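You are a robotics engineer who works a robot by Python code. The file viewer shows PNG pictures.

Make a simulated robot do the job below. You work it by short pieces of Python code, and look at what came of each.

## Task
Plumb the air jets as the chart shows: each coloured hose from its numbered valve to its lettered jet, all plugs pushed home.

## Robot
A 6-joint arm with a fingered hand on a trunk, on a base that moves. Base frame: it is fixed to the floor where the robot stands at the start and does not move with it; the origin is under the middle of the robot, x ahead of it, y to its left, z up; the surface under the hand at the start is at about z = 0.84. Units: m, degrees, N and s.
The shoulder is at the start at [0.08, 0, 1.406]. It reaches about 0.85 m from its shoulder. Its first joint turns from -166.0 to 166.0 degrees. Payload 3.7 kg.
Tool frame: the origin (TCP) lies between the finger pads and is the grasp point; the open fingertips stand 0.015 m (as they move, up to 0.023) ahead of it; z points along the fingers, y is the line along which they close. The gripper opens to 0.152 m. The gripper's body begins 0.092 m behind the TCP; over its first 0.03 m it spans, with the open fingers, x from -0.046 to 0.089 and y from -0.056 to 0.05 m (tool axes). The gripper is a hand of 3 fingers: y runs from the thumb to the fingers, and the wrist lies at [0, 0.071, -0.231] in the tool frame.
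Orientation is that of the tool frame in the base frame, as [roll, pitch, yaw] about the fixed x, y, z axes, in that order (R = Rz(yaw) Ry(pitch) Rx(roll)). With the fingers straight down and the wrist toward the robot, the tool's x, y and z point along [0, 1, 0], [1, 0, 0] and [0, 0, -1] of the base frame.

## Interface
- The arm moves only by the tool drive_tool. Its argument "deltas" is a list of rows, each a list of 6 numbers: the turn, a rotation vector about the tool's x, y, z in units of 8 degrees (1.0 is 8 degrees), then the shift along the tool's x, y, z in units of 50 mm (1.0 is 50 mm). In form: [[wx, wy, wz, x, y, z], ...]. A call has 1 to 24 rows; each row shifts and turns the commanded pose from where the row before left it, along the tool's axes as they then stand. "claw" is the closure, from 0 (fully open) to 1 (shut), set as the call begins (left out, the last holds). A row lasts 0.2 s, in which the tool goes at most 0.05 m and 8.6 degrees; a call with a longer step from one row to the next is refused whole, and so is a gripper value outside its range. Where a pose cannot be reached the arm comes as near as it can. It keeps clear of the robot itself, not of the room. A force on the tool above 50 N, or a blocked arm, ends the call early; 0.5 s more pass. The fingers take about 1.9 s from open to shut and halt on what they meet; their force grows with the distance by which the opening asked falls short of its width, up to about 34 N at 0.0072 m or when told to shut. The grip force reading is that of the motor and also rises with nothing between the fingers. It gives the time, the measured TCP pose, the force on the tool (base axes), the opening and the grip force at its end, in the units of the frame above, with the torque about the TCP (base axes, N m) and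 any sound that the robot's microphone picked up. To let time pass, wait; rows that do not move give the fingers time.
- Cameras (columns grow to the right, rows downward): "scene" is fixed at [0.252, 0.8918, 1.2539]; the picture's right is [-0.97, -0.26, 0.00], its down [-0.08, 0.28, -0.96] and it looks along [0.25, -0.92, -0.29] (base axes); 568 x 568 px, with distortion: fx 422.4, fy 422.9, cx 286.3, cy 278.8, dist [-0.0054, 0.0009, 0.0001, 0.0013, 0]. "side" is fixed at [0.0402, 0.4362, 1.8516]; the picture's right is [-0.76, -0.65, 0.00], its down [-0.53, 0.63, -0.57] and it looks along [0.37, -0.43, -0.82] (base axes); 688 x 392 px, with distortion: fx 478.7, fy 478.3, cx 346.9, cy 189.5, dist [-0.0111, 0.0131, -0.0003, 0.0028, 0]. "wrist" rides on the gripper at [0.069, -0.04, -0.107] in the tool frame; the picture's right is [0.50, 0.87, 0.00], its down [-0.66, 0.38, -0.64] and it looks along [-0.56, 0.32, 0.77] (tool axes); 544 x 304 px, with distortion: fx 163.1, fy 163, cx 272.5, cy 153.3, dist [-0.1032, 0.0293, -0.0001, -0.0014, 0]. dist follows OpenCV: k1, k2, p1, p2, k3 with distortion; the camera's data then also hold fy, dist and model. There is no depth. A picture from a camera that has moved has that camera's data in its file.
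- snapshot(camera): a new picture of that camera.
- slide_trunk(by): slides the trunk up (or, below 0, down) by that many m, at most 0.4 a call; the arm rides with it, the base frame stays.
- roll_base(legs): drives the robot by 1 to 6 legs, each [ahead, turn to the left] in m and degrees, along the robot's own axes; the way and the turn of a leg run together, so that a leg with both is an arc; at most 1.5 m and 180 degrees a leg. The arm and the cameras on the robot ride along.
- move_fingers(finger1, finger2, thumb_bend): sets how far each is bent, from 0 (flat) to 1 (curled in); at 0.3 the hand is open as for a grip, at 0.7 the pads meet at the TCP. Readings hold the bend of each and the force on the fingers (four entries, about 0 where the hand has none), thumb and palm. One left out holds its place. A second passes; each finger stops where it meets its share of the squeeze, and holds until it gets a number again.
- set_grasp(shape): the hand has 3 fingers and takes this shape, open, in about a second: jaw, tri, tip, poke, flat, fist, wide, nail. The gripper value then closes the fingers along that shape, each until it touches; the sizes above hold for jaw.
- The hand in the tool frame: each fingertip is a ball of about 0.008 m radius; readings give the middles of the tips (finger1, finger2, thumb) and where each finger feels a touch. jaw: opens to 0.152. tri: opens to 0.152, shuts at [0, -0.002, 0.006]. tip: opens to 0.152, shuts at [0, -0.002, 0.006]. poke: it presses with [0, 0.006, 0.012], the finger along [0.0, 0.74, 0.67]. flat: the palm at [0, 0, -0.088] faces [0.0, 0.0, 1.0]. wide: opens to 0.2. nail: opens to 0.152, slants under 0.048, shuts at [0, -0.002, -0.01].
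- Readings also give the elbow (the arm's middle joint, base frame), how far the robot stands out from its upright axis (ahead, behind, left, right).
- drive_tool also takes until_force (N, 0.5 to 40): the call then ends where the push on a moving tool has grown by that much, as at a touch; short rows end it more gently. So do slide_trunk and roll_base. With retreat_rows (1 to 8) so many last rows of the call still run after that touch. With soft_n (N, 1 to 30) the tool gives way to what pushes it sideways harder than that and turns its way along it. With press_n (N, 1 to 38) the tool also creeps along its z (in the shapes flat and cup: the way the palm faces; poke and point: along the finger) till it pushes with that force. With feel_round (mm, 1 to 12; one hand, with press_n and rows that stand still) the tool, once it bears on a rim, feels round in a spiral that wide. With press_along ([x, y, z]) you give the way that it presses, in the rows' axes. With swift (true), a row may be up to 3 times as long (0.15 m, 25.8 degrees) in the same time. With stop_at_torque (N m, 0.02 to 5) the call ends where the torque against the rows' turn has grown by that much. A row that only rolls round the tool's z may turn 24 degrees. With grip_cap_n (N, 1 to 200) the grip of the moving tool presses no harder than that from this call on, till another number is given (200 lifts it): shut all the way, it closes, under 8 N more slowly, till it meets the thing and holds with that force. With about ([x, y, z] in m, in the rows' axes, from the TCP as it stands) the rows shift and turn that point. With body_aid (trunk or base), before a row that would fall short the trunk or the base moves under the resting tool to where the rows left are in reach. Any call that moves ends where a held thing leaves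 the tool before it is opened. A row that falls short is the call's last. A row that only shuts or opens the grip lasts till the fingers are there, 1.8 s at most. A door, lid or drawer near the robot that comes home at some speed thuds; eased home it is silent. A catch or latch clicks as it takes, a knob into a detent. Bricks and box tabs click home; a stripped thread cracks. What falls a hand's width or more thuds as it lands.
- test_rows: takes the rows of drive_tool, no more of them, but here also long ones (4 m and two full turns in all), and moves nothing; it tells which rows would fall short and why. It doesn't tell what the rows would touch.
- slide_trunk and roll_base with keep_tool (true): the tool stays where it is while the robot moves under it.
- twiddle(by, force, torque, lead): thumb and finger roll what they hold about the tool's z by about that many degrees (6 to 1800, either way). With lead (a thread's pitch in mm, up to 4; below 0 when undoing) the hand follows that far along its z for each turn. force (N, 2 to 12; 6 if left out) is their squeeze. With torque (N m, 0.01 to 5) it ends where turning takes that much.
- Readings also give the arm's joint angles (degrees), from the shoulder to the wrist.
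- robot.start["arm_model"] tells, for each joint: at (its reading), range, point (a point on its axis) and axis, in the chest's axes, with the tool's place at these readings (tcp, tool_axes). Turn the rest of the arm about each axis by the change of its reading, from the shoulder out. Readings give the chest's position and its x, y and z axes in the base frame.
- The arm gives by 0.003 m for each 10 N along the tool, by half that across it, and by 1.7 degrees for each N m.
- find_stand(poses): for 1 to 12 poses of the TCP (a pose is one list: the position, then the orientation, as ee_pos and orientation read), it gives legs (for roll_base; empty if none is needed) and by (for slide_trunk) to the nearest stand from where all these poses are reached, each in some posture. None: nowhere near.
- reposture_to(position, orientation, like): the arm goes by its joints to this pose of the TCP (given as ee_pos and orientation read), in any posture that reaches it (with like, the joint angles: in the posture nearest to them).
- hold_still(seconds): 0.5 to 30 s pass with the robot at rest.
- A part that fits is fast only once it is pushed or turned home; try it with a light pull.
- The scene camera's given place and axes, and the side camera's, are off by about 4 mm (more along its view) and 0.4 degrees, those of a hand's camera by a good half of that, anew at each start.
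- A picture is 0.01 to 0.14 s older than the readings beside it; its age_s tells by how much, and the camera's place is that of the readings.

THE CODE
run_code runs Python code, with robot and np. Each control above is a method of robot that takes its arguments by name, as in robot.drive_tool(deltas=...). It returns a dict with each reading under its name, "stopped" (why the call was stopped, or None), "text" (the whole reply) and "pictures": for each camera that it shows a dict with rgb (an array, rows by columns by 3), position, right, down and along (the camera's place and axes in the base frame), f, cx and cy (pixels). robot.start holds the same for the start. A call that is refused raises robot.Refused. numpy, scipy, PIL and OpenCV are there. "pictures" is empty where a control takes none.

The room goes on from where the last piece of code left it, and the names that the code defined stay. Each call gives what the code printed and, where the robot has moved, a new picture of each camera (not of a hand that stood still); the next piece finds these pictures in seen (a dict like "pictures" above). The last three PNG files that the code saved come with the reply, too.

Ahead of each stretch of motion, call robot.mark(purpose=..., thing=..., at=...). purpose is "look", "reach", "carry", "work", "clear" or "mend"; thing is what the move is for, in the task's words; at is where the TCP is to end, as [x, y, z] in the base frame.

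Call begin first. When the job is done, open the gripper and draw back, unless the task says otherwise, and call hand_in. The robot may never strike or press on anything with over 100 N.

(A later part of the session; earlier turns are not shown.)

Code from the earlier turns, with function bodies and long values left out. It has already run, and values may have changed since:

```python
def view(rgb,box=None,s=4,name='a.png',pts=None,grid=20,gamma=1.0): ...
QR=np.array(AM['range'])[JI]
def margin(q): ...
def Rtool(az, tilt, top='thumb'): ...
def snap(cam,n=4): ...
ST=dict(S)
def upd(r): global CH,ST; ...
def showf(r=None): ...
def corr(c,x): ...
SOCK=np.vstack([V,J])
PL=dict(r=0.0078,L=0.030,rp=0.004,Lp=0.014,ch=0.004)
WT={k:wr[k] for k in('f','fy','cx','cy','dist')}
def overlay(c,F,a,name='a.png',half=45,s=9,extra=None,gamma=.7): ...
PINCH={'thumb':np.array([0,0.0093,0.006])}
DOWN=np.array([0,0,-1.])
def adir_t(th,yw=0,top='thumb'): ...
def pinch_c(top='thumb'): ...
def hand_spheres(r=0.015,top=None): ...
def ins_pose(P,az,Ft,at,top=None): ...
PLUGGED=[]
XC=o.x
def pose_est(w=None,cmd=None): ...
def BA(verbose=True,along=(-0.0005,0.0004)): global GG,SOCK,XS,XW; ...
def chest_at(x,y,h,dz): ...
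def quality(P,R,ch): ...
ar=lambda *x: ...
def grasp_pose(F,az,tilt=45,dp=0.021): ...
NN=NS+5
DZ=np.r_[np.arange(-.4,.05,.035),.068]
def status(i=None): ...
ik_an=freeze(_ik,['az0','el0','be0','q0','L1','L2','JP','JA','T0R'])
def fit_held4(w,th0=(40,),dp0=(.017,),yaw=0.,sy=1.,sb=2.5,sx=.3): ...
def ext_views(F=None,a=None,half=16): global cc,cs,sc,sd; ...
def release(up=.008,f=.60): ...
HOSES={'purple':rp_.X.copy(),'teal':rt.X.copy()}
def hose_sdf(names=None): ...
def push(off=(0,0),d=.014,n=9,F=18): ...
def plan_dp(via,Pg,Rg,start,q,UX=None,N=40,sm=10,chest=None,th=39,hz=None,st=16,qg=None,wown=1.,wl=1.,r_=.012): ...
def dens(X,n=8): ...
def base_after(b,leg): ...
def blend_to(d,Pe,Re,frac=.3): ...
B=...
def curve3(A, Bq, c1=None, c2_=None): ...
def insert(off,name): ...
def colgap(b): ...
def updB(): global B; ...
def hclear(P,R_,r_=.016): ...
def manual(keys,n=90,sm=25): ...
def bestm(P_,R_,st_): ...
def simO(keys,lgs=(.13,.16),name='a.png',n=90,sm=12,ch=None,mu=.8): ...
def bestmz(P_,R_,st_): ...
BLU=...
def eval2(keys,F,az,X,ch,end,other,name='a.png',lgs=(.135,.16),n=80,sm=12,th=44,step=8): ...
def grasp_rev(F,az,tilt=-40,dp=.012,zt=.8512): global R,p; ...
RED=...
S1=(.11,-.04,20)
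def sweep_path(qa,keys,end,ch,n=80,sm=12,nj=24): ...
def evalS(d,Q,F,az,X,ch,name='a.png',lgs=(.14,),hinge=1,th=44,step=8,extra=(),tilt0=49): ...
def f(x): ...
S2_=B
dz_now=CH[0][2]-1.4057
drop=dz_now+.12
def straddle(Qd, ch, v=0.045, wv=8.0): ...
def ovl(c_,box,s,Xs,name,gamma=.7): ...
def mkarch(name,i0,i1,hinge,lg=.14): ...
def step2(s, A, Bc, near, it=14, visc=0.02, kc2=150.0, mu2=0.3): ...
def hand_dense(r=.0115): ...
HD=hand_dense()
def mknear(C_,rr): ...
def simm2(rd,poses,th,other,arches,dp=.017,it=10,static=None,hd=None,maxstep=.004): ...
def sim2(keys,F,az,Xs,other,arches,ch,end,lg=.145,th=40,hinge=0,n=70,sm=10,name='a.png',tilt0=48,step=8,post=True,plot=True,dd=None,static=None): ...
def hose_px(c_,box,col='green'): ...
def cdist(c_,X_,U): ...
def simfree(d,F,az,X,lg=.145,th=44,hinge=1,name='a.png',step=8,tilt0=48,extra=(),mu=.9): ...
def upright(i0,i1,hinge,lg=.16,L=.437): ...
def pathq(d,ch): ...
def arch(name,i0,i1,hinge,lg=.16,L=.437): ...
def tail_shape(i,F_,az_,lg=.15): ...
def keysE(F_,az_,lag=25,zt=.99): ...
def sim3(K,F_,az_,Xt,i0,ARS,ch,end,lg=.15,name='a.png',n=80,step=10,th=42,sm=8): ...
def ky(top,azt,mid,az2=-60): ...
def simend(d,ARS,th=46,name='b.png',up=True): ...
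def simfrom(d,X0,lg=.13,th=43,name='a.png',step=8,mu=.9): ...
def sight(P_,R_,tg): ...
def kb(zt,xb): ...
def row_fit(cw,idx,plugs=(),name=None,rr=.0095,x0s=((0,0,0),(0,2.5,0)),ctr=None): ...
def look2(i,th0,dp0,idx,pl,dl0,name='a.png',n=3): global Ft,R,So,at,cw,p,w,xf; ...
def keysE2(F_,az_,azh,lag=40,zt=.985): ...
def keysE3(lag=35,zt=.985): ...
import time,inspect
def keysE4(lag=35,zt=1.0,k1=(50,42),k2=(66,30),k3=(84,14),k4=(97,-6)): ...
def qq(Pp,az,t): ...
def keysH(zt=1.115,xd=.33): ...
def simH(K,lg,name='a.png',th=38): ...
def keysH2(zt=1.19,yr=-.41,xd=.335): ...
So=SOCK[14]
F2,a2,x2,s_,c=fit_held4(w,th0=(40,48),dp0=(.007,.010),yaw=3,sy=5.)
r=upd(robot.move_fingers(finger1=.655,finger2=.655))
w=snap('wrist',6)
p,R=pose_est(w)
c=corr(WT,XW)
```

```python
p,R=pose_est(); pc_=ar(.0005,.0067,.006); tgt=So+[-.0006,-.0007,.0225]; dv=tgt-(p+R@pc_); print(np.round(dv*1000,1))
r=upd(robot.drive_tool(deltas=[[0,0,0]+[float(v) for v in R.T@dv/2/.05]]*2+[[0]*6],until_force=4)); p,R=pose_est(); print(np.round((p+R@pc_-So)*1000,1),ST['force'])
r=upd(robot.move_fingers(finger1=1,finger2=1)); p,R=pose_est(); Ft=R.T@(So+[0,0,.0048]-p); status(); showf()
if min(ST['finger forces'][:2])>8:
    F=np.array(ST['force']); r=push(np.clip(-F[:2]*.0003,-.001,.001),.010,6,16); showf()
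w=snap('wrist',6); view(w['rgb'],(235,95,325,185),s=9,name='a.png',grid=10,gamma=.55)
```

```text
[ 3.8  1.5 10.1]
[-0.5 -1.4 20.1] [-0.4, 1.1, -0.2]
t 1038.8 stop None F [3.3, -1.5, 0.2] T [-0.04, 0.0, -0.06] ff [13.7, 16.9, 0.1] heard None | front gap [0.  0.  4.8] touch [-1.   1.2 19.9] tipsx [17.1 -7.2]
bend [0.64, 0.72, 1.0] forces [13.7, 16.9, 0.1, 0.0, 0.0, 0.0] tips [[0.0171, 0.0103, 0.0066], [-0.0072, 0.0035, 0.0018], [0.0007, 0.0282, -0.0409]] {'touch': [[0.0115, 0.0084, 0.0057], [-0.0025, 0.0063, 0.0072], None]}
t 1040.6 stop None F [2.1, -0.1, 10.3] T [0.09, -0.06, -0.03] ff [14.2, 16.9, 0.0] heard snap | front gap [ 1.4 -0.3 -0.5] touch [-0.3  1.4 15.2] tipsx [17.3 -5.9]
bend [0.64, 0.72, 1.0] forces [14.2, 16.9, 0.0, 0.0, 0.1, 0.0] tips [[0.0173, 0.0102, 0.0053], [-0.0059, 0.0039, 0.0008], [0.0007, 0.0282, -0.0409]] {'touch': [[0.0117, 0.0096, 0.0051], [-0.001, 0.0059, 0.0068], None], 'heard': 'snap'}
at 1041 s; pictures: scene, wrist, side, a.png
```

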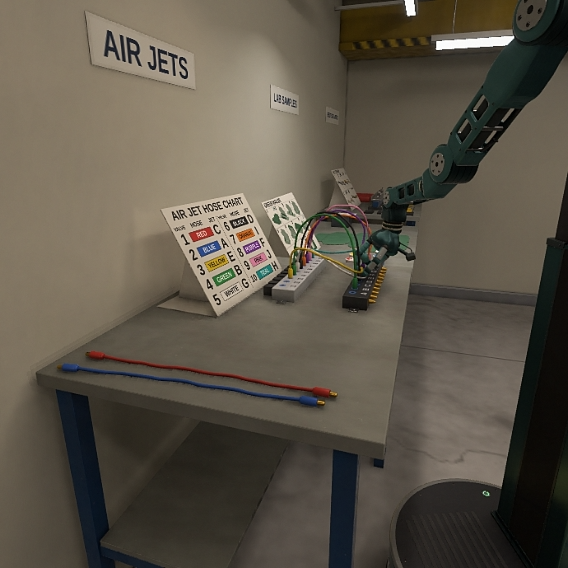

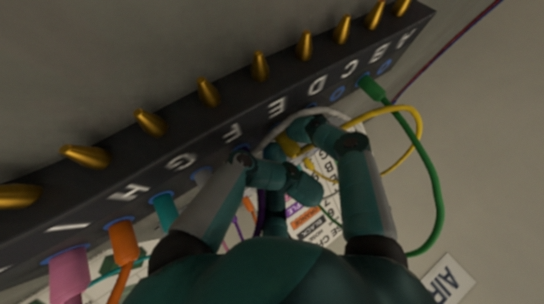

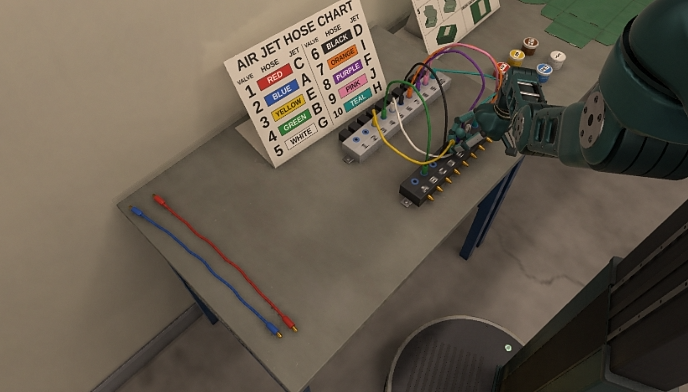

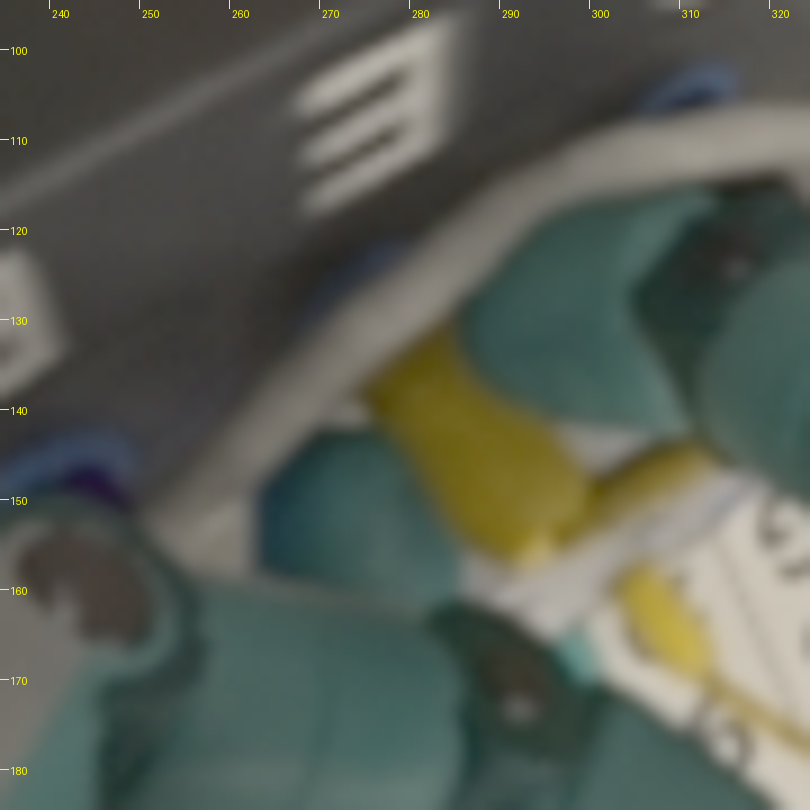

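```python
r=release(.004,.645); PLUGGED.append(14)
a=snap('scene',6); b=snap('side',6); w=snap('wrist',6); cs=corr(b,XS); cc=corr(a,XC)
view(a['rgb'],(250,190,420,320),s=7,name='a.png',gamma=.7); view(b['rgb'],(330,60,510,220),s=7,name='b.png',gamma=.7)
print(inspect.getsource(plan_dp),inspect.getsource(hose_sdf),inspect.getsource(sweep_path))
```

```text
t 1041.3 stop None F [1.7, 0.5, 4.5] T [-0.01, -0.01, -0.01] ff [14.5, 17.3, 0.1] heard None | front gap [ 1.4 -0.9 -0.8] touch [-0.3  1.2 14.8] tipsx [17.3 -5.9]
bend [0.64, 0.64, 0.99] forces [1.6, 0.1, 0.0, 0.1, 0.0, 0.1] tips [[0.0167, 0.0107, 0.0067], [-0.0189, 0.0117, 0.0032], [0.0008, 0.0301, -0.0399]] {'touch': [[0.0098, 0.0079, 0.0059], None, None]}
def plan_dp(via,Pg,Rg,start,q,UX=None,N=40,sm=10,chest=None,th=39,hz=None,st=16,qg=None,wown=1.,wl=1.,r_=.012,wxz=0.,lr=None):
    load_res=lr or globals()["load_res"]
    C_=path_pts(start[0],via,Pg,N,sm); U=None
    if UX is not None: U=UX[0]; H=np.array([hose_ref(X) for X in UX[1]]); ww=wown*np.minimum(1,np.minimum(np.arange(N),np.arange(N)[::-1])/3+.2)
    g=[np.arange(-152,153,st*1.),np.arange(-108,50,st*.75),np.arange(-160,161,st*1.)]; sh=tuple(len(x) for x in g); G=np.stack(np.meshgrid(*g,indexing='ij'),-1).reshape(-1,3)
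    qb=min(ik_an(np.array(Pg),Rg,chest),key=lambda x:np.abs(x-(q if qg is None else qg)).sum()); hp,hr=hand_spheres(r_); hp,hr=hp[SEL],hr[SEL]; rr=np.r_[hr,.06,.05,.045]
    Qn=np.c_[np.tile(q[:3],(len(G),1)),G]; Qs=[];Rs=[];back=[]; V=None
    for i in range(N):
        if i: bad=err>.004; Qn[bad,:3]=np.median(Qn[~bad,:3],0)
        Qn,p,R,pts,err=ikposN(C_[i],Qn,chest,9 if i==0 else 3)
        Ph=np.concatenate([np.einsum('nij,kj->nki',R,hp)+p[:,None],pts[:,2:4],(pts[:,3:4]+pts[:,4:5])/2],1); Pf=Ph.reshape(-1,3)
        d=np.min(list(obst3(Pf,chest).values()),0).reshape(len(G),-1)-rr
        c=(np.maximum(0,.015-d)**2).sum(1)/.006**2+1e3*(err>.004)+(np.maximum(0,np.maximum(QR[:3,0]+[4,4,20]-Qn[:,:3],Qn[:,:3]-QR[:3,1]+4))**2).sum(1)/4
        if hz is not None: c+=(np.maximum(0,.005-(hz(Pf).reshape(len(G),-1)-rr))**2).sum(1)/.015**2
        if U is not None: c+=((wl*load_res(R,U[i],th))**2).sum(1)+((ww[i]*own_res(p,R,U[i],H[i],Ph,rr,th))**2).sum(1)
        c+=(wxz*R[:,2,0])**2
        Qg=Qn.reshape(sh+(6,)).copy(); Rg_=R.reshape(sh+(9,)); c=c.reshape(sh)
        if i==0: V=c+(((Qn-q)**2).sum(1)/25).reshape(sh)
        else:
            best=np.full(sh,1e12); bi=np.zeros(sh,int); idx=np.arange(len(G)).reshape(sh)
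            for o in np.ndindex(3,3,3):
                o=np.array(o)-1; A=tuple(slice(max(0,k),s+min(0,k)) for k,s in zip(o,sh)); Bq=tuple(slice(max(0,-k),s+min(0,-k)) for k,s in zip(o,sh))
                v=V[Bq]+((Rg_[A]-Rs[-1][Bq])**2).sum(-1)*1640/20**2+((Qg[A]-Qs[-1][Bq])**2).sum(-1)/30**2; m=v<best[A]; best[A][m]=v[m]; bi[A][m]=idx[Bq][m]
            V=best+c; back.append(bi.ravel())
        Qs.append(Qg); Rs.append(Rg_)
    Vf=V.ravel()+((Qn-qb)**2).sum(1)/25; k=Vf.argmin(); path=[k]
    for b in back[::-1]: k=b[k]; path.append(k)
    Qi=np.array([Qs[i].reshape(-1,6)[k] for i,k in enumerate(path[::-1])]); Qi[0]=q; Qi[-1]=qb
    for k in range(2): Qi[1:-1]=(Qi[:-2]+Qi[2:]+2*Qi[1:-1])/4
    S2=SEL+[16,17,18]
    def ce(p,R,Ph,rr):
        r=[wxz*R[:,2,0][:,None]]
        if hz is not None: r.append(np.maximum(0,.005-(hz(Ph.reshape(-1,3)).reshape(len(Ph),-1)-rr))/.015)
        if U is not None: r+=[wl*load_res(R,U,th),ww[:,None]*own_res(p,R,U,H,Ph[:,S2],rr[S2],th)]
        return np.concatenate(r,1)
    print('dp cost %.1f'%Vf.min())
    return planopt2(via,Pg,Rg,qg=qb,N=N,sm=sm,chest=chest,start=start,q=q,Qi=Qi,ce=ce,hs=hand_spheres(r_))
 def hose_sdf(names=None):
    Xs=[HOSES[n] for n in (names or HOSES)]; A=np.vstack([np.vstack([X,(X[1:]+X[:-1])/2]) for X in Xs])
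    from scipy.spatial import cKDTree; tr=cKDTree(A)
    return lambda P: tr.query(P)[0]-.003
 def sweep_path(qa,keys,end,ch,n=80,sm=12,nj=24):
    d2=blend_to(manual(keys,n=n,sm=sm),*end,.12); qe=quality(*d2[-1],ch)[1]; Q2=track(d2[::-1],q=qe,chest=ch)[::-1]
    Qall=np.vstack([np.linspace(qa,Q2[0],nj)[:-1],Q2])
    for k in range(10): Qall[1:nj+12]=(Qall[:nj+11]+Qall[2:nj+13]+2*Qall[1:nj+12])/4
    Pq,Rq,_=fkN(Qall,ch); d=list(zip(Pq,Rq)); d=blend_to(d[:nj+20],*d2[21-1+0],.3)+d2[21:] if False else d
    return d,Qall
at 1043 s; pictures: scene, wrist, side, a.png, b.png
```

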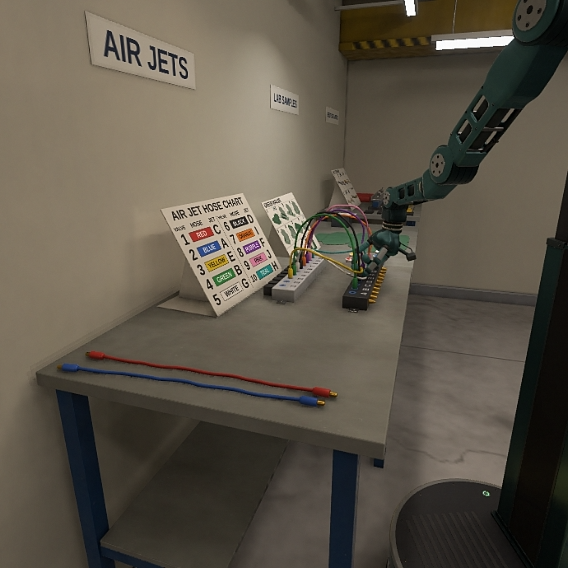

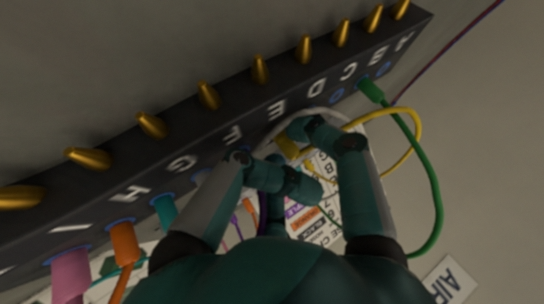

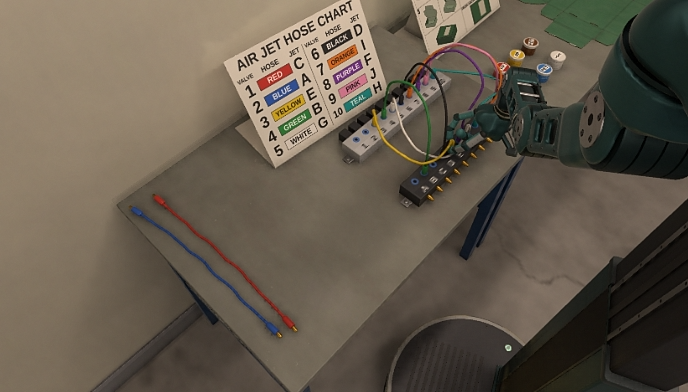

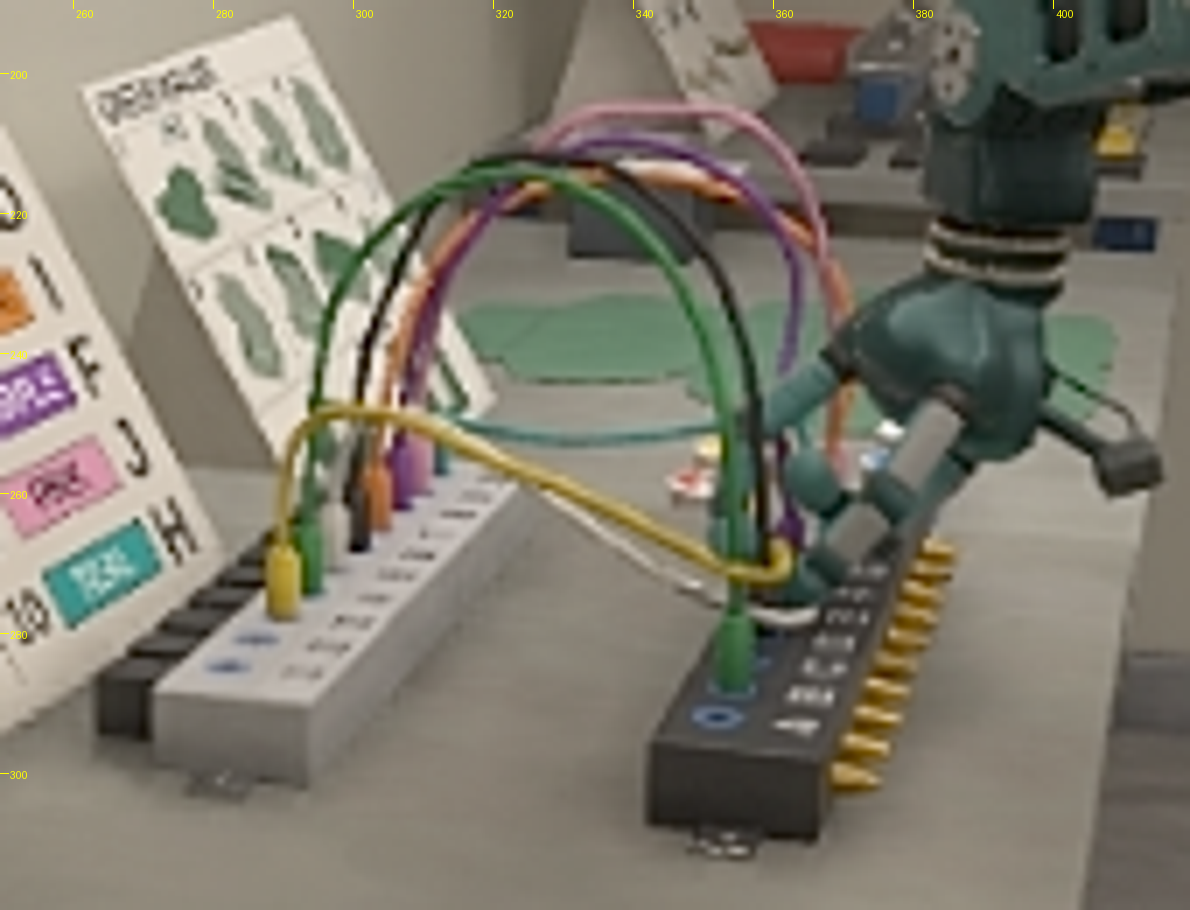

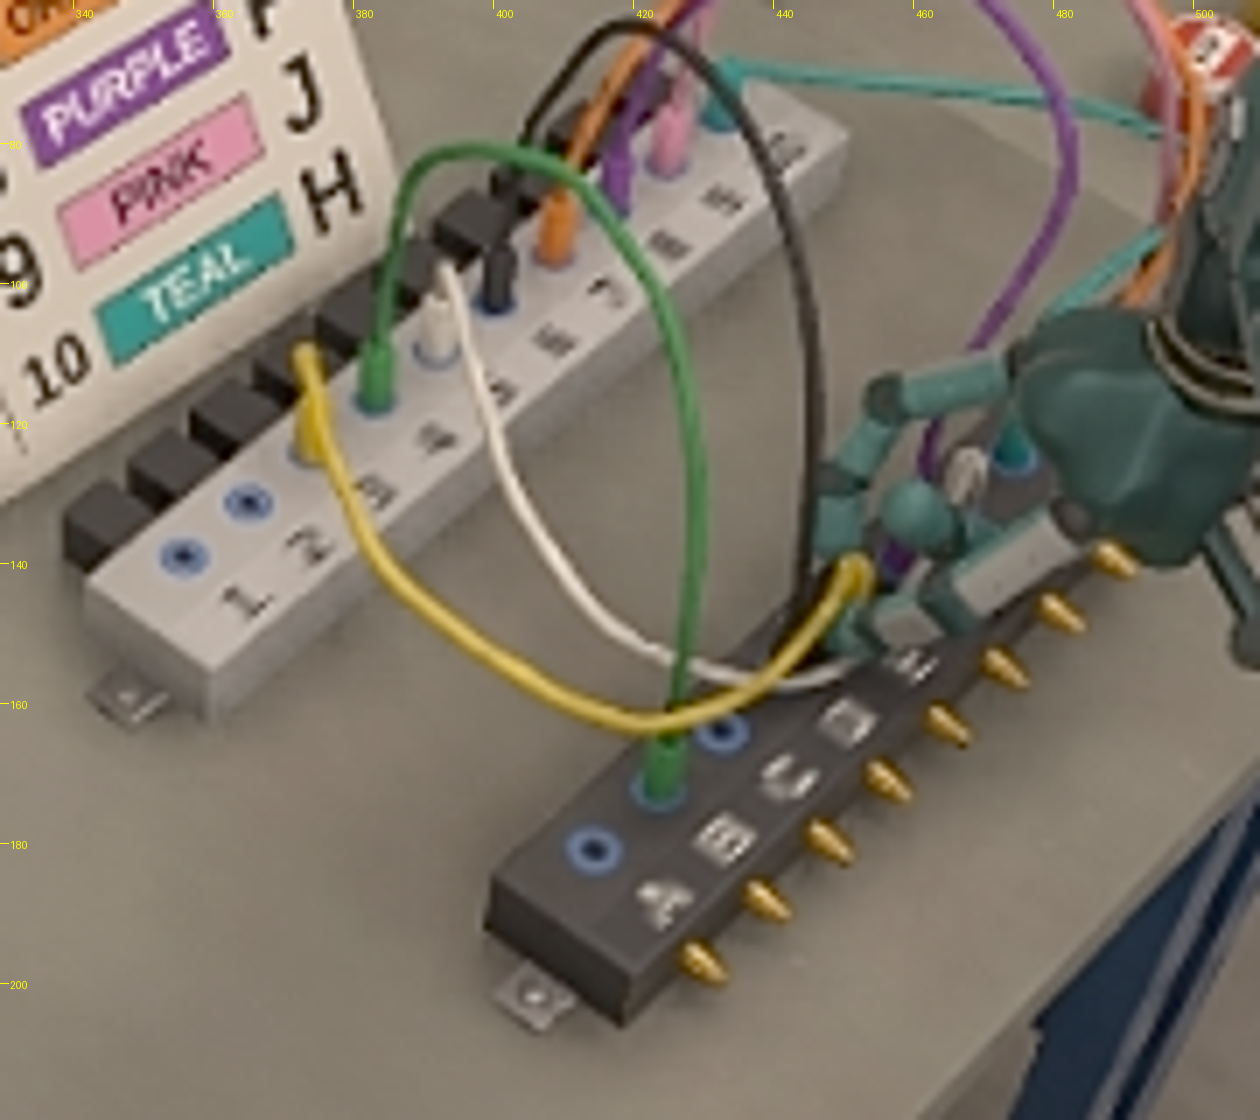

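```python
A_=[(330+x/7,60+y/7) for x,y in [(305,352),(325,430),(355,510),(400,590),(480,650),(560,700),(640,722),(720,708),(780,665),(852,575)]]
B_=[(250+x/7,190+y/7) for x,y in [(283,540),(290,450),(310,415),(350,410),(420,425),(500,465),(600,515),(700,562),(750,573),(778,570),(785,548)]]
Y=curve3(A_,B_); print(np.round(Y,3))
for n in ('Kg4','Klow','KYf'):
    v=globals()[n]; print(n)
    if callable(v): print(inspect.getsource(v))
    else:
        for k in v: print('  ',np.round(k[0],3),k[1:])
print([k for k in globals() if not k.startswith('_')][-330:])
print(np.round(RED,3).tolist(),np.round(BLU,3).tolist())
```

```text
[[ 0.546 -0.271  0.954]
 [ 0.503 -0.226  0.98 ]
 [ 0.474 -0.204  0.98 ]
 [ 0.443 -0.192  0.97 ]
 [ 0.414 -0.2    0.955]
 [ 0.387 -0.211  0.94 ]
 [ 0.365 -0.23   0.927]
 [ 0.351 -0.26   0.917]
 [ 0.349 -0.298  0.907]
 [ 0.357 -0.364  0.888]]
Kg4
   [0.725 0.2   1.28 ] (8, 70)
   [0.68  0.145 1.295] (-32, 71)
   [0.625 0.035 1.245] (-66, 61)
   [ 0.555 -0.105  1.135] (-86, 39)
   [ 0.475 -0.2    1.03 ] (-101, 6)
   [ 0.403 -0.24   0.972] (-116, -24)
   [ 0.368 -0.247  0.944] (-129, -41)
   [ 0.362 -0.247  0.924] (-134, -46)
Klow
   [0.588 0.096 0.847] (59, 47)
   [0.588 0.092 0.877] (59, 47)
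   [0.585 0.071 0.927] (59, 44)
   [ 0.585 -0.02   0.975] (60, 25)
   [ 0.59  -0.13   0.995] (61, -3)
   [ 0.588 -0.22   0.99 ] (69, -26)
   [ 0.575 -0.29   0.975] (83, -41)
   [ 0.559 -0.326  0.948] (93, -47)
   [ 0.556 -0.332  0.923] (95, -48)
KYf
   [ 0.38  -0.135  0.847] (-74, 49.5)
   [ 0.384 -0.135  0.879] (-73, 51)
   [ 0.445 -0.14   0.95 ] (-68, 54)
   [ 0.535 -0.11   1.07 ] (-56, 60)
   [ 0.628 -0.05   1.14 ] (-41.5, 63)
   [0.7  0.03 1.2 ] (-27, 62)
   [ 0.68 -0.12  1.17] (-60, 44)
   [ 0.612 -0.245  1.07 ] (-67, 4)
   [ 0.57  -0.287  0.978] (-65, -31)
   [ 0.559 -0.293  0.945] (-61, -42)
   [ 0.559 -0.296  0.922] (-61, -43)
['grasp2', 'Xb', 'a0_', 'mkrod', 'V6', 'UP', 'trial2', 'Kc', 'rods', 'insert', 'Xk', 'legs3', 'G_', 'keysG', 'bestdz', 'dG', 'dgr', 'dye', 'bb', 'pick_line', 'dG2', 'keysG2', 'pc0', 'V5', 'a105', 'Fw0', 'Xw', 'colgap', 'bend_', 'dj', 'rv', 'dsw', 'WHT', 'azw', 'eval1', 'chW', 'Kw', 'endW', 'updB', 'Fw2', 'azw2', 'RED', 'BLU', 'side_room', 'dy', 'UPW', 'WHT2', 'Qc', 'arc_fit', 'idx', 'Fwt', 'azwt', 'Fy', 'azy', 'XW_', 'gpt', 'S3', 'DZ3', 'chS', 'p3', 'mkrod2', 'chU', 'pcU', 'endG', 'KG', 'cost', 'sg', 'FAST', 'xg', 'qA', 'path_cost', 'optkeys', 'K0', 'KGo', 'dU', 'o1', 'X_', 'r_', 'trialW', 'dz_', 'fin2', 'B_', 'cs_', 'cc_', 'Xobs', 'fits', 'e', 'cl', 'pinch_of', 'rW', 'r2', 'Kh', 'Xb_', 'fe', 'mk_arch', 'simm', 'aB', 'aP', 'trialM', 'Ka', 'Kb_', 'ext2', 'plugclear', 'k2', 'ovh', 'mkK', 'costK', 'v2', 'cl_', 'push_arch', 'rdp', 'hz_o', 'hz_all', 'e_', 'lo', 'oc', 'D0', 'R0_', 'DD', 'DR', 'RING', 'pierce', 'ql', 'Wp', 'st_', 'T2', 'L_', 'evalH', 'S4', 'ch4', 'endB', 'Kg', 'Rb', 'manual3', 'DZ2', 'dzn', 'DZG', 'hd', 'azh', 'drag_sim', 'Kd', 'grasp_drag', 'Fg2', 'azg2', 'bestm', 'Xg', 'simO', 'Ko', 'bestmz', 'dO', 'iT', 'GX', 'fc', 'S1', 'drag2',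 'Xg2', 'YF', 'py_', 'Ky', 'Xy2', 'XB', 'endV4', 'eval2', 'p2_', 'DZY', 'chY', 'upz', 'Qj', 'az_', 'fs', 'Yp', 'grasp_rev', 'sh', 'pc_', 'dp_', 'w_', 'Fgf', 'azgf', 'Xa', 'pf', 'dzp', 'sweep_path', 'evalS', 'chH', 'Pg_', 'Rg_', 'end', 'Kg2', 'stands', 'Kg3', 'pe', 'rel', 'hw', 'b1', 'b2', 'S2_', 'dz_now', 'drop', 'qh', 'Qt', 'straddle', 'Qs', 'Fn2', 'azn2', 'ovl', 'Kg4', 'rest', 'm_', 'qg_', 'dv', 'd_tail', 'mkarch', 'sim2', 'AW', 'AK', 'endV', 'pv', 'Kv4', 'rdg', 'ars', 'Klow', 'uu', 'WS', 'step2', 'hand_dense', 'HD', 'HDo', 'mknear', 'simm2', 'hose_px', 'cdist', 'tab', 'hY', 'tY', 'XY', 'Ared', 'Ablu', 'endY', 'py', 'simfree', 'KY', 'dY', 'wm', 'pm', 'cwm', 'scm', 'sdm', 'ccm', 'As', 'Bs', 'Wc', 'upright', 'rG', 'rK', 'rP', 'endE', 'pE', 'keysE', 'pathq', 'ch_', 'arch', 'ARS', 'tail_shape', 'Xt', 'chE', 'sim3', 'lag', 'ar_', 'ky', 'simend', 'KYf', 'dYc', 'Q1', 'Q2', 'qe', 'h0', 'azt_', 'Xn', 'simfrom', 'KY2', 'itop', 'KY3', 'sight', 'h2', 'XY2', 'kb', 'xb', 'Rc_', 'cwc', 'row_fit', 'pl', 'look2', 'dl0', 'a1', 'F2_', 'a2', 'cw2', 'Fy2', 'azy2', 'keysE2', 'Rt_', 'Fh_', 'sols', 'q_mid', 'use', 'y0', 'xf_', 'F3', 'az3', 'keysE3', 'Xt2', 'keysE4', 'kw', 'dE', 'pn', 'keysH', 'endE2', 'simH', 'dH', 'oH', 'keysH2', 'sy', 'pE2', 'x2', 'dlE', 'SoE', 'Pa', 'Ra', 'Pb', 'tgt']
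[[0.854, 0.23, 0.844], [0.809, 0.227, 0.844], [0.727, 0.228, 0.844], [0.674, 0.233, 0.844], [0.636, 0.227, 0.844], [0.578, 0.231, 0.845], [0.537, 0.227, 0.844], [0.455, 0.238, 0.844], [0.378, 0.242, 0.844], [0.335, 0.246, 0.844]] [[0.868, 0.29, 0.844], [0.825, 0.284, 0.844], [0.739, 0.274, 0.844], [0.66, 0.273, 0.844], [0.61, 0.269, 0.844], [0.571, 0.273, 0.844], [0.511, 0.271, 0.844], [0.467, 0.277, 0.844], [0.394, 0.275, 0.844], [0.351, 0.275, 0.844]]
at 1043 s; pictures: none, as the robot has not moved
```

```python
HOSES['yellow']=np.vstack([SOCK[2]-[0,0,.015],SOCK[2]+[0,0,.03],SOCK[2]+[-.003,.005,.055],Y[:-1],ar(.351,-.33,.906),SOCK[14]+[0,0,.031],SOCK[14]-[0,0,.015]])
P_=HOSES['yellow']; c2=np.r_[0,np.cumsum(np.linalg.norm(np.diff(P_,axis=0),axis=1))]; HOSES['yellow']=np.stack([np.interp(np.linspace(0,c2[-1],NN),c2,P_[:,j]) for j in range(3)],1); print(c2[-1]); hzf=hose_sdf()
print(S1,S2_,dz_now,drop,QR)
```

```text
0.5182346424740234
(0.11, -0.04, 20) (0.1204, -0.059, 30.889081048856074) 0.0043999999999999595 0.12439999999999996 [[-164.  164.]
 [ -66.  124.]
 [   2.  147.]
 [-164.  164.]
 [-115.   55.]
 [-172.  172.]]
at 1043 s; pictures: none, as the robot has not moved
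```

```python
Fb0=ar(.859,.289,.8465); azb0=5.; Fr0=ar(.843,.229,.8465); azr0=3.
Fg_=ar(0,.0067,.006)+adir_t(42)*.016+adir_t(132)*-.0025; ag_=adir_t(42)
def qpick(F,az,ch): return max(min(quality(*grasp_pose(F,az,t,.016),ch)[0],quality(grasp_pose(F,az,t,.016)[0]+[0,0,.03],Rtool(az,t),ch)[0]) for t in (46,50))
def qins(i,lean,ch): return min(quality(*ins_pose(SOCK[i]+[0,0,h],lean,Fg_,ag_),ch)[0] for h in (.035,-.005))
res=[]
for x in (.09,.12):
  for y in (-.08,-.04,0,.04):
    for h in (0,20,40,60):
      if colgap(np.array([x,y,h]))<.02: continue
      for dz in (-.16,-.12,-.08,-.04,0,.04):
        ch=chest_at(x,y,h,dz); m1=qpick(Fb0,azb0,ch)
        if m1<0: continue
        m2=max((qins(10,l,ch),l) for l in (215,226,237,248)); res.append((min(m1,m2[0]),x,y,h,dz,round(m1),round(m2[0]),m2[1]))
res.sort(reverse=True)
for r_ in res[:15]: print(r_)
```

```text
(-99, 0.12, 0, 60, -0.12, 9, -99, 248)
(-99, 0.12, 0, 60, -0.16, 27, -99, 248)
(-99, 0.12, 0, 40, -0.12, 20, -99, 248)
(-99, 0.12, 0, 40, -0.16, 34, -99, 248)
(-99, 0.12, 0, 20, -0.12, 21, -99, 248)
(-99, 0.12, 0, 20, -0.16, 34, -99, 248)
(-99, 0.12, 0, 0, -0.12, 13, -99, 248)
(-99, 0.12, 0, 0, -0.16, 29, -99, 248)
(-99, 0.12, -0.04, 60, -0.16, 16, -99, 248)
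(-99, 0.12, -0.04, 40, -0.16, 23, -99, 248)
(-99, 0.12, -0.04, 20, -0.16, 23, -99, 248)
(-99, 0.12, -0.04, 0, -0.16, 14, -99, 248)
(-99, 0.12, -0.08, 40, -0.16, 1, -99, 248)
(-99, 0.09, 0.04, 60, -0.16, 18, -99, 248)
(-99, 0.09, 0.04, 40, -0.12, 9, -99, 248)
at 1043 s; pictures: none, as the robot has not moved
```

```python
print(DZ)
T_={'blue':grasp_pose(Fb0,azb0,47,.016),'A226':ins_pose(SOCK[10]+[0,0,.02],226,Fg_,ag_),'A240':ins_pose(SOCK[10]+[0,0,.02],240,Fg_,ag_),'tail':grasp_pose(ar(.6,.14,.8465),59,47,.016),'V2_95':ins_pose(SOCK[1]+[0,0,.02],95,Fg_,ag_),'V2_70':ins_pose(SOCK[1]+[0,0,.02],70,Fg_,ag_),'red':grasp_pose(Fr0,azr0,47,.016),'V1_303':ins_pose(SOCK[0]+[0,0,.02],303,Fg_,ag_),'C229':ins_pose(SOCK[12]+[0,0,.02],229,Fg_,ag_)}
print(' '*22,''.join('%-17s'%k for k in T_))
for st_ in [(.12,-.02,20),(.11,-.02,20),(.11,-.04,20),(.11,-.06,20),(.11,0,20),(.11,-.02,5),(.11,-.02,35),(.10,.02,20),(.11,-.02,-10)]:
    print('%-16s %.3f'%(st_,colgap(np.array(st_))),''.join('%-17s'%bestmz(*v,st_) for v in T_.values()))
updB(); print(base_after(B,(.17,0)))
```

```text
[-0.4   -0.365 -0.33  -0.295 -0.26  -0.225 -0.19  -0.155 -0.12  -0.085 -0.05  -0.015  0.02   0.068]
                       blue             A226             A240             tail             V2_95            V2_70            red              V1_303           C229             
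(0.12, -0.02, 20) 0.059  27[-0.22,-0.12]  17[+0.02,+0.07]  17[+0.02,+0.07]  37[-0.15,+0.07]  23[-0.01,+0.07]  27[-0.01,+0.07]  36[-0.19,-0.08]  12[-0.12,-0.01]  21[+0.02,+0.07] 
(0.11, -0.02, 20) 0.064  30[-0.26,-0.15]  17[+0.02,+0.07]  18[+0.02,+0.07]  37[-0.15,+0.07]  24[-0.01,+0.07]  29[-0.01,+0.07]  32[-0.22,-0.08]  12[-0.12,-0.01]  21[-0.01,+0.07] 
(0.11, -0.04, 20) 0.082  27[-0.26,-0.15]  16[+0.02,+0.07]  17[+0.02,+0.07]  37[-0.15,+0.07]  23[-0.01,+0.07]  28[-0.01,+0.07]  32[-0.22,-0.08]  14[-0.12,-0.01]  20[+0.02,+0.07] 
(0.11, -0.06, 20) 0.099  26[-0.26,-0.19]  16[+0.02,+0.07]  16[+0.02,+0.07]  37[-0.15,+0.07]  22[-0.01,+0.07]  27[-0.01,+0.07]  33[-0.22,-0.12]  16[-0.08,+0.02]  18[+0.02,+0.07] 
(0.11, 0, 20)    0.047  28[-0.22,-0.12]  18[+0.02,+0.07]  19[+0.02,+0.07]  37[-0.15,+0.07]  25[-0.01,+0.07]  30[-0.05,+0.07]  36[-0.19,-0.08]  11[-0.15,-0.05]  23[-0.01,+0.07] 
(0.11, -0.02, 5) 0.064  29[-0.26,-0.15]  16[+0.02,+0.07]  17[+0.02,+0.07]  37[-0.15,+0.07]  23[-0.01,+0.07]  27[-0.01,+0.07]  31[-0.22,-0.08]  14[-0.08,-0.01]  20[+0.02,+0.07] 
(0.11, -0.02, 35) 0.064  30[-0.26,-0.15]  18[+0.02,+0.07]  19[+0.02,+0.07]  37[-0.15,+0.07]  26[-0.01,+0.07]  32[-0.05,+0.07]  31[-0.22,-0.08]  11[-0.15,-0.08]  21[-0.01,+0.07] 
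(0.1, 0.02, 20)  0.035  28[-0.22,-0.12]  19[+0.02,+0.07]  20[+0.02,+0.07]  36[-0.15,+0.02]  27[-0.01,+0.07]  27[-0.05,+0.07]  35[-0.22,-0.08]  10[-0.19,-0.12]  26[-0.01,+0.07] 
(0.11, -0.02, -10) 0.064  25[-0.26,-0.19]  16[+0.02,+0.07]  16[+0.02,+0.07]  37[-0.15,+0.07]  22[-0.01,+0.07]  26[-0.01,+0.07]  34[-0.22,-0.12]  16[-0.08,+0.02]  18[+0.02,+0.07] 
base [-0.051 -0.058 19.451]
(np.float64(0.10959705476528359), np.float64(-0.0010885679957159458), 19.45147663052625)
at 1043 s; pictures: none, as the robot has not moved
```

```python
SB=base_after(B,(.175,-5)); print(SB,colgap(np.array(SB)))
chP=chest_at(*SB,-.15); chA=chest_at(*SB,.05)
Pg,Rg=grasp_pose(Fb0,azb0,47,.016)
for q in ik_an(Pg,Rg,chP): print(np.round(q),round(margin(q)))
endA=ins_pose(SOCK[10]+[0,0,.033],226,Fg_,ag_); pA=endA[0]+endA[1]@PINCH['thumb']; print(pA,quality(*endA,chA))
p1=Pg+Rg@PINCH['thumb']+[0,0,.03+.2]
def keysA(zt=1.32):
    return [(p1,5,50),(ar(.80,.285,1.20),5,64),(ar(.745,.255,zt-.01),0,76),(ar(.69,.18,zt),-30,74),(ar(.632,.065,1.255),-64,61),(ar(.56,-.07,1.14),-85,39),(ar(.478,-.163,1.035),-101,6),(ar(.405,-.203,.975),-116,-24),(pA+[.006,0,.021],-129,-39),(pA,-134,-42)]
dA=blend_to(manual(keysA(),n=100,sm=8),*endA,.1); m,QA=pathq(dA,chA); print(m)
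for i in range(0,100,5): print(i,np.round(dA[i][0],3),np.round(QA[i]),hclear(*dA[i])[:2])
```

```text
(np.float64(0.11664349204326485), np.float64(-0.006692888949841366), 14.451476630526251) 0.04929675982522644
[-16.  39.  47.  89.  25.  92.] 30
[-16.  39.  47. -91. -25. -88.] 45
[ 0.3634 -0.211   0.9239] (np.float64(10.804936638643198), array([  87.8008,    3.4857,   99.722 ,    1.797 , -104.1951, -118.9281]), np.float64(0.09008203376329851))
1.1592733020376613
0 [0.842 0.288 1.087] [-16.  37.  55. -85. -26. -96.] (0.484, 39)
5 [0.824 0.286 1.136] [ -18.   32.   70.  -78.  -28. -107.] (0.486, 39)
10 [0.806 0.285 1.184] [ -19.   29.   82.  -75.  -29. -113.] (0.491, 39)
15 [0.786 0.279 1.231] [ -21.   27.   92.  -74.  -31. -118.] (0.497, 39)
20 [0.762 0.267 1.276] [ -22.   25.  100.  -75.  -33. -122.] (0.503, 39)
25 [0.738 0.25  1.314] [ -25.   24.  107.  -78.  -38. -126.] (0.514, 39)
30 [0.709 0.214 1.325] [ -29.   25.  108.  -90.  -52. -127.] (0.53, 7)
35 [0.682 0.174 1.323] [ -31.   28.  105.  -99.  -66. -129.] (0.501, 7)
40 [0.662 0.133 1.302] [ -30.   29.  103. -103.  -77. -130.] (0.463, 7)
45 [0.642 0.092 1.279] [ -27.   30.  100. -106.  -87. -131.] (0.42, 3)
50 [0.623 0.052 1.252] [ -23.   29.  101. -105.  -95. -131.] (0.373, 3)
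55 [0.604 0.015 1.222] [ -18.   26.  104. -101.  -99. -131.] (0.325, 2)
60 [ 0.585 -0.023  1.191] [ -12.   23.  108.  -97. -103. -131.] (0.275, 0)
65 [ 0.565 -0.06   1.159] [  -6.   20.  111.  -91. -107. -129.] (0.225, 0)
70 [ 0.541 -0.094  1.127] [   2.   17.  115.  -83. -110. -128.] (0.175, 0)
75 [ 0.515 -0.125  1.093] [  13.   13.  119.  -71. -113. -127.] (0.127, 0)
80 [ 0.488 -0.156  1.058] [  25.   10.  121.  -57. -114. -125.] (0.079, 0)
85 [ 0.455 -0.182  1.025] [  41.    8.  121.  -41. -114. -123.] (0.036, 12)
90 [ 0.417 -0.203  0.992] [  59.    6.  117.  -22. -113. -122.] (-0.003, 34)
95 [ 0.378 -0.216  0.958] [  77.    5.  108.   -7. -110. -121.] (-0.012, 23)
at 1043 s; pictures: none, as the robot has not moved
```

```python
print(np.round(hand_spheres(.012)[0],3).tolist(),hand_spheres(.012)[1])
def hose_gaps(P_,R_,names=None):
    C_=HD[0]@R_.T+P_; o={}
    for n in (names or HOSES):
        X=dens(HOSES[n],8); D=np.linalg.norm(C_[:,None]-X,axis=2)-HD[1][:,None]-.003; k=np.unravel_index(D.argmin(),D.shape)
        if D.min()<.008: o[n]=(int(D.min()*1000),np.round(X[k[1]],3).tolist(),np.round(HD[0][k[0]]*1000).astype(int).tolist())
    return o
for lean in (170,185,200,215,226,240,255):
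    for h in (.033,0.):
        P_,R_=ins_pose(SOCK[10]+[0,0,h],lean,Fg_,ag_); print(lean,h,round(quality(P_,R_,chest_at(*SB,.066))[0]),hose_gaps(P_,R_))
```

```text
[[0.01, 0.006, 0.007], [0.023, 0.013, -0.003], [0.042, 0.024, -0.034], [0.035, 0.02, -0.084], [-0.01, 0.006, 0.007], [-0.023, 0.013, -0.003], [-0.042, 0.024, -0.034], [-0.035, 0.02, -0.084], [0.0, 0.031, -0.04], [0.0, 0.012, -0.021], [-0.0, -0.021, -0.033], [-0.0, -0.04, -0.084], [0.0, 0.0, -0.125], [0.072, -0.042, -0.11], [0.0, 0.026, -0.177], [0.0, 0.071, -0.231]] [0.009  0.01   0.011  0.014  0.009  0.01   0.011  0.014  0.009  0.0105 0.011  0.014  0.046  0.018  0.035  0.048 ]
170 0.033 16 {'green': (3, [0.363, -0.247, 0.945], [-28, 16, -12]), 'yellow': (-2, [0.365, -0.232, 0.927], [-17, 10, 1])}
170 0.0 23 {'green': (2, [0.362, -0.247, 0.913], [-28, 16, -12]), 'yellow': (-1, [0.357, -0.248, 0.921], [-34, 20, -22])}
185 0.033 15 {'green': (-4, [0.363, -0.248, 0.951], [-32, 19, -19]), 'yellow': (-6, [0.367, -0.23, 0.928], [-17, 10, 1])}
185 0.0 22 {'green': (-6, [0.362, -0.247, 0.918], [-32, 19, -19]), 'yellow': (-10, [0.357, -0.248, 0.921], [-34, 20, -22])}
200 0.033 14 {'green': (-11, [0.364, -0.248, 0.956], [-36, 21, -25]), 'yellow': (-9, [0.368, -0.228, 0.929], [-17, 10, 1])}
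200 0.0 21 {'green': (-10, [0.362, -0.247, 0.923], [-36, 21, -25]), 'yellow': (-5, [0.359, -0.243, 0.923], [-34, 20, -22])}
215 0.033 14 {'green': (-5, [0.366, -0.249, 0.972], [-41, 24, -42]), 'yellow': (-10, [0.37, -0.227, 0.93], [-17, 10, 1])}
215 0.0 21 {'green': (-2, [0.363, -0.247, 0.942], [-40, 23, -46]), 'yellow': (2, [0.36, -0.241, 0.923], [-34, 20, -22])}
226 0.033 14 {'green': (-3, [0.368, -0.25, 0.98], [-39, 23, -53]), 'yellow': (-9, [0.372, -0.225, 0.931], [-17, 10, 1])}
226 0.0 21 {'green': (0, [0.363, -0.248, 0.951], [-39, 22, -57]), 'yellow': (3, [0.365, -0.232, 0.927], [0, 20, -29])}
240 0.033 15 {'green': (0, [0.37, -0.251, 0.991], [-38, 22, -65]), 'yellow': (-7, [0.375, -0.221, 0.933], [-17, 10, 1])}
240 0.0 22 {'black': (7, [0.363, -0.322, 0.972], [0, 0, -125]), 'white': (5, [0.393, -0.274, 0.946], [-39, 22, -57]), 'green': (3, [0.362, -0.247, 0.907], [0, -6, -28]), 'yellow': (0, [0.365, -0.232, 0.927], [0, 20, -29])}
255 0.033 16 {'black': (-5, [0.37, -0.326, 1.001], [0, 0, -125]), 'green': (-4, [0.363, -0.247, 0.94], [0, -6, -28]), 'yellow': (-7, [0.379, -0.218, 0.935], [-20, 12, -1])}
255 0.0 23 {'black': (-15, [0.364, -0.323, 0.977], [0, 0, -125]), 'white': (0, [0.349, -0.313, 0.918], [0, -40, -84]), 'green': (-5, [0.362, -0.247, 0.907], [0, -6, -28]), 'yellow': (-10, [0.35, -0.278, 0.912], [0, -29, -55])}
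at 1043 s; pictures: none, as the robot has not moved
```

```python
chA=chest_at(*SB,.066); LA=232
endA=ins_pose(SOCK[10]+[0,0,.028],LA,Fg_,ag_); pA=endA[0]+endA[1]@PINCH['thumb']
p1=Pg+Rg@PINCH['thumb']+[0,0,.025+.216]
def keysA(zt=1.32,k=0):
    return [(p1,5,49),(ar(.80,.285,1.21),5,64),(ar(.745,.255,zt-.01),0,76),(ar(.69,.18,zt),-30,74),(ar(.63,.07,1.25),-64,61),(ar(.555,-.055,1.13),-85,39),(ar(.47,-.135,1.02),-100,6),(ar(.395,-.172,.962),-114,-24),(pA+[.002,.018,.017],-124,-39),(pA,LA-360,-42)]
dA=blend_to(manual(keysA(),n=100,sm=8),*endA,.1); m,QA=pathq(dA,chA); print(m)
for i in list(range(70,100,3))+[99]: print(i,np.round(dA[i][0],3),np.round(QA[i]),hose_gaps(*dA[i]))
BLUx=BLU[1:].copy(); BLUx=np.vstack([BLUx,BLU[-1]+[-.02,0,0]])
for lg in (.13,.15): o=simfree(dA,Fb0,azb0,BLUx,lg=lg,th=42,step=8)
print([round(float(x[2][:,2].min()),3) for x in o[::6]])
```

```text
1.5433614378837177
70 [ 0.535 -0.076  1.115] [  -1.   14.  112.  -82. -112. -122.] {}
73 [ 0.519 -0.093  1.093] [   5.   11.  115.  -75. -113. -121.] {}
76 [ 0.502 -0.109  1.072] [  11.    9.  117.  -68. -113. -120.] {}
79 [ 0.486 -0.125  1.051] [  18.    7.  119.  -59. -113. -118.] {}
82 [ 0.468 -0.14   1.03 ] [  27.    4.  120.  -50. -112. -117.] {}
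85 [ 0.446 -0.153  1.01 ] [  37.    2.  120.  -40. -111. -117.] {}
88 [ 0.423 -0.165  0.992] [  48.    1.  119.  -29. -109. -118.] {}
91 [ 0.4   -0.177  0.973] [  60.    0.  116.  -18. -107. -120.] {}
94 [ 0.378 -0.191  0.953] [  72.    1.  109.   -9. -105. -122.] {'green': (4, [0.388, -0.258, 1.029], [0, 0, -125]), 'yellow': (2, [0.41, -0.201, 0.953], [-23, 13, -3])}
97 [ 0.363 -0.207  0.933] [  82.    3.  100.   -1. -102. -124.] {'green': (-14, [0.376, -0.253, 1.006], [-36, 21, -76]), 'yellow': (-8, [0.386, -0.212, 0.94], [-20, 12, -1])}
99 [ 0.357 -0.219  0.919] [  87.    5.   93.    2.  -99. -124.] {'green': (-1, [0.368, -0.25, 0.98], [-39, 22, -57]), 'yellow': (-5, [0.373, -0.223, 0.932], [-20, 12, -1])}
0.13 kap [3, 9, 12, 13, 14, 15, 16, 16, 17, 11, 10, 11, 13, 15, 23, 23] side [0, 0, 0, 0, 0, 0, 0, 0, 0, 0, 3, 5, 5, 3, -1, 3] tail [0.566 0.138 0.847] az 60 plug az 60 red gap 0.001
0.15 kap [2, 7, 10, 11, 11, 12, 13, 13, 14, 10, 7, 6, 7, 10, 19, 18] side [0, 0, 0, 0, 0, 0, 0, 0, 0, 0, 0, 1, 2, 0, 0, 3] tail [0.544 0.135 0.847] az 62 plug az 63 red gap 0.001
[0.843, 0.845, 0.847, 0.846, 0.846, 0.846, 0.844, 0.844, 0.851, 0.853, 0.844, 0.844, 0.846, 0.846, 0.846, 0.846, 0.846, 0.846, 0.847, 0.846, 0.846]
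at 1043 s; pictures: a.png
```

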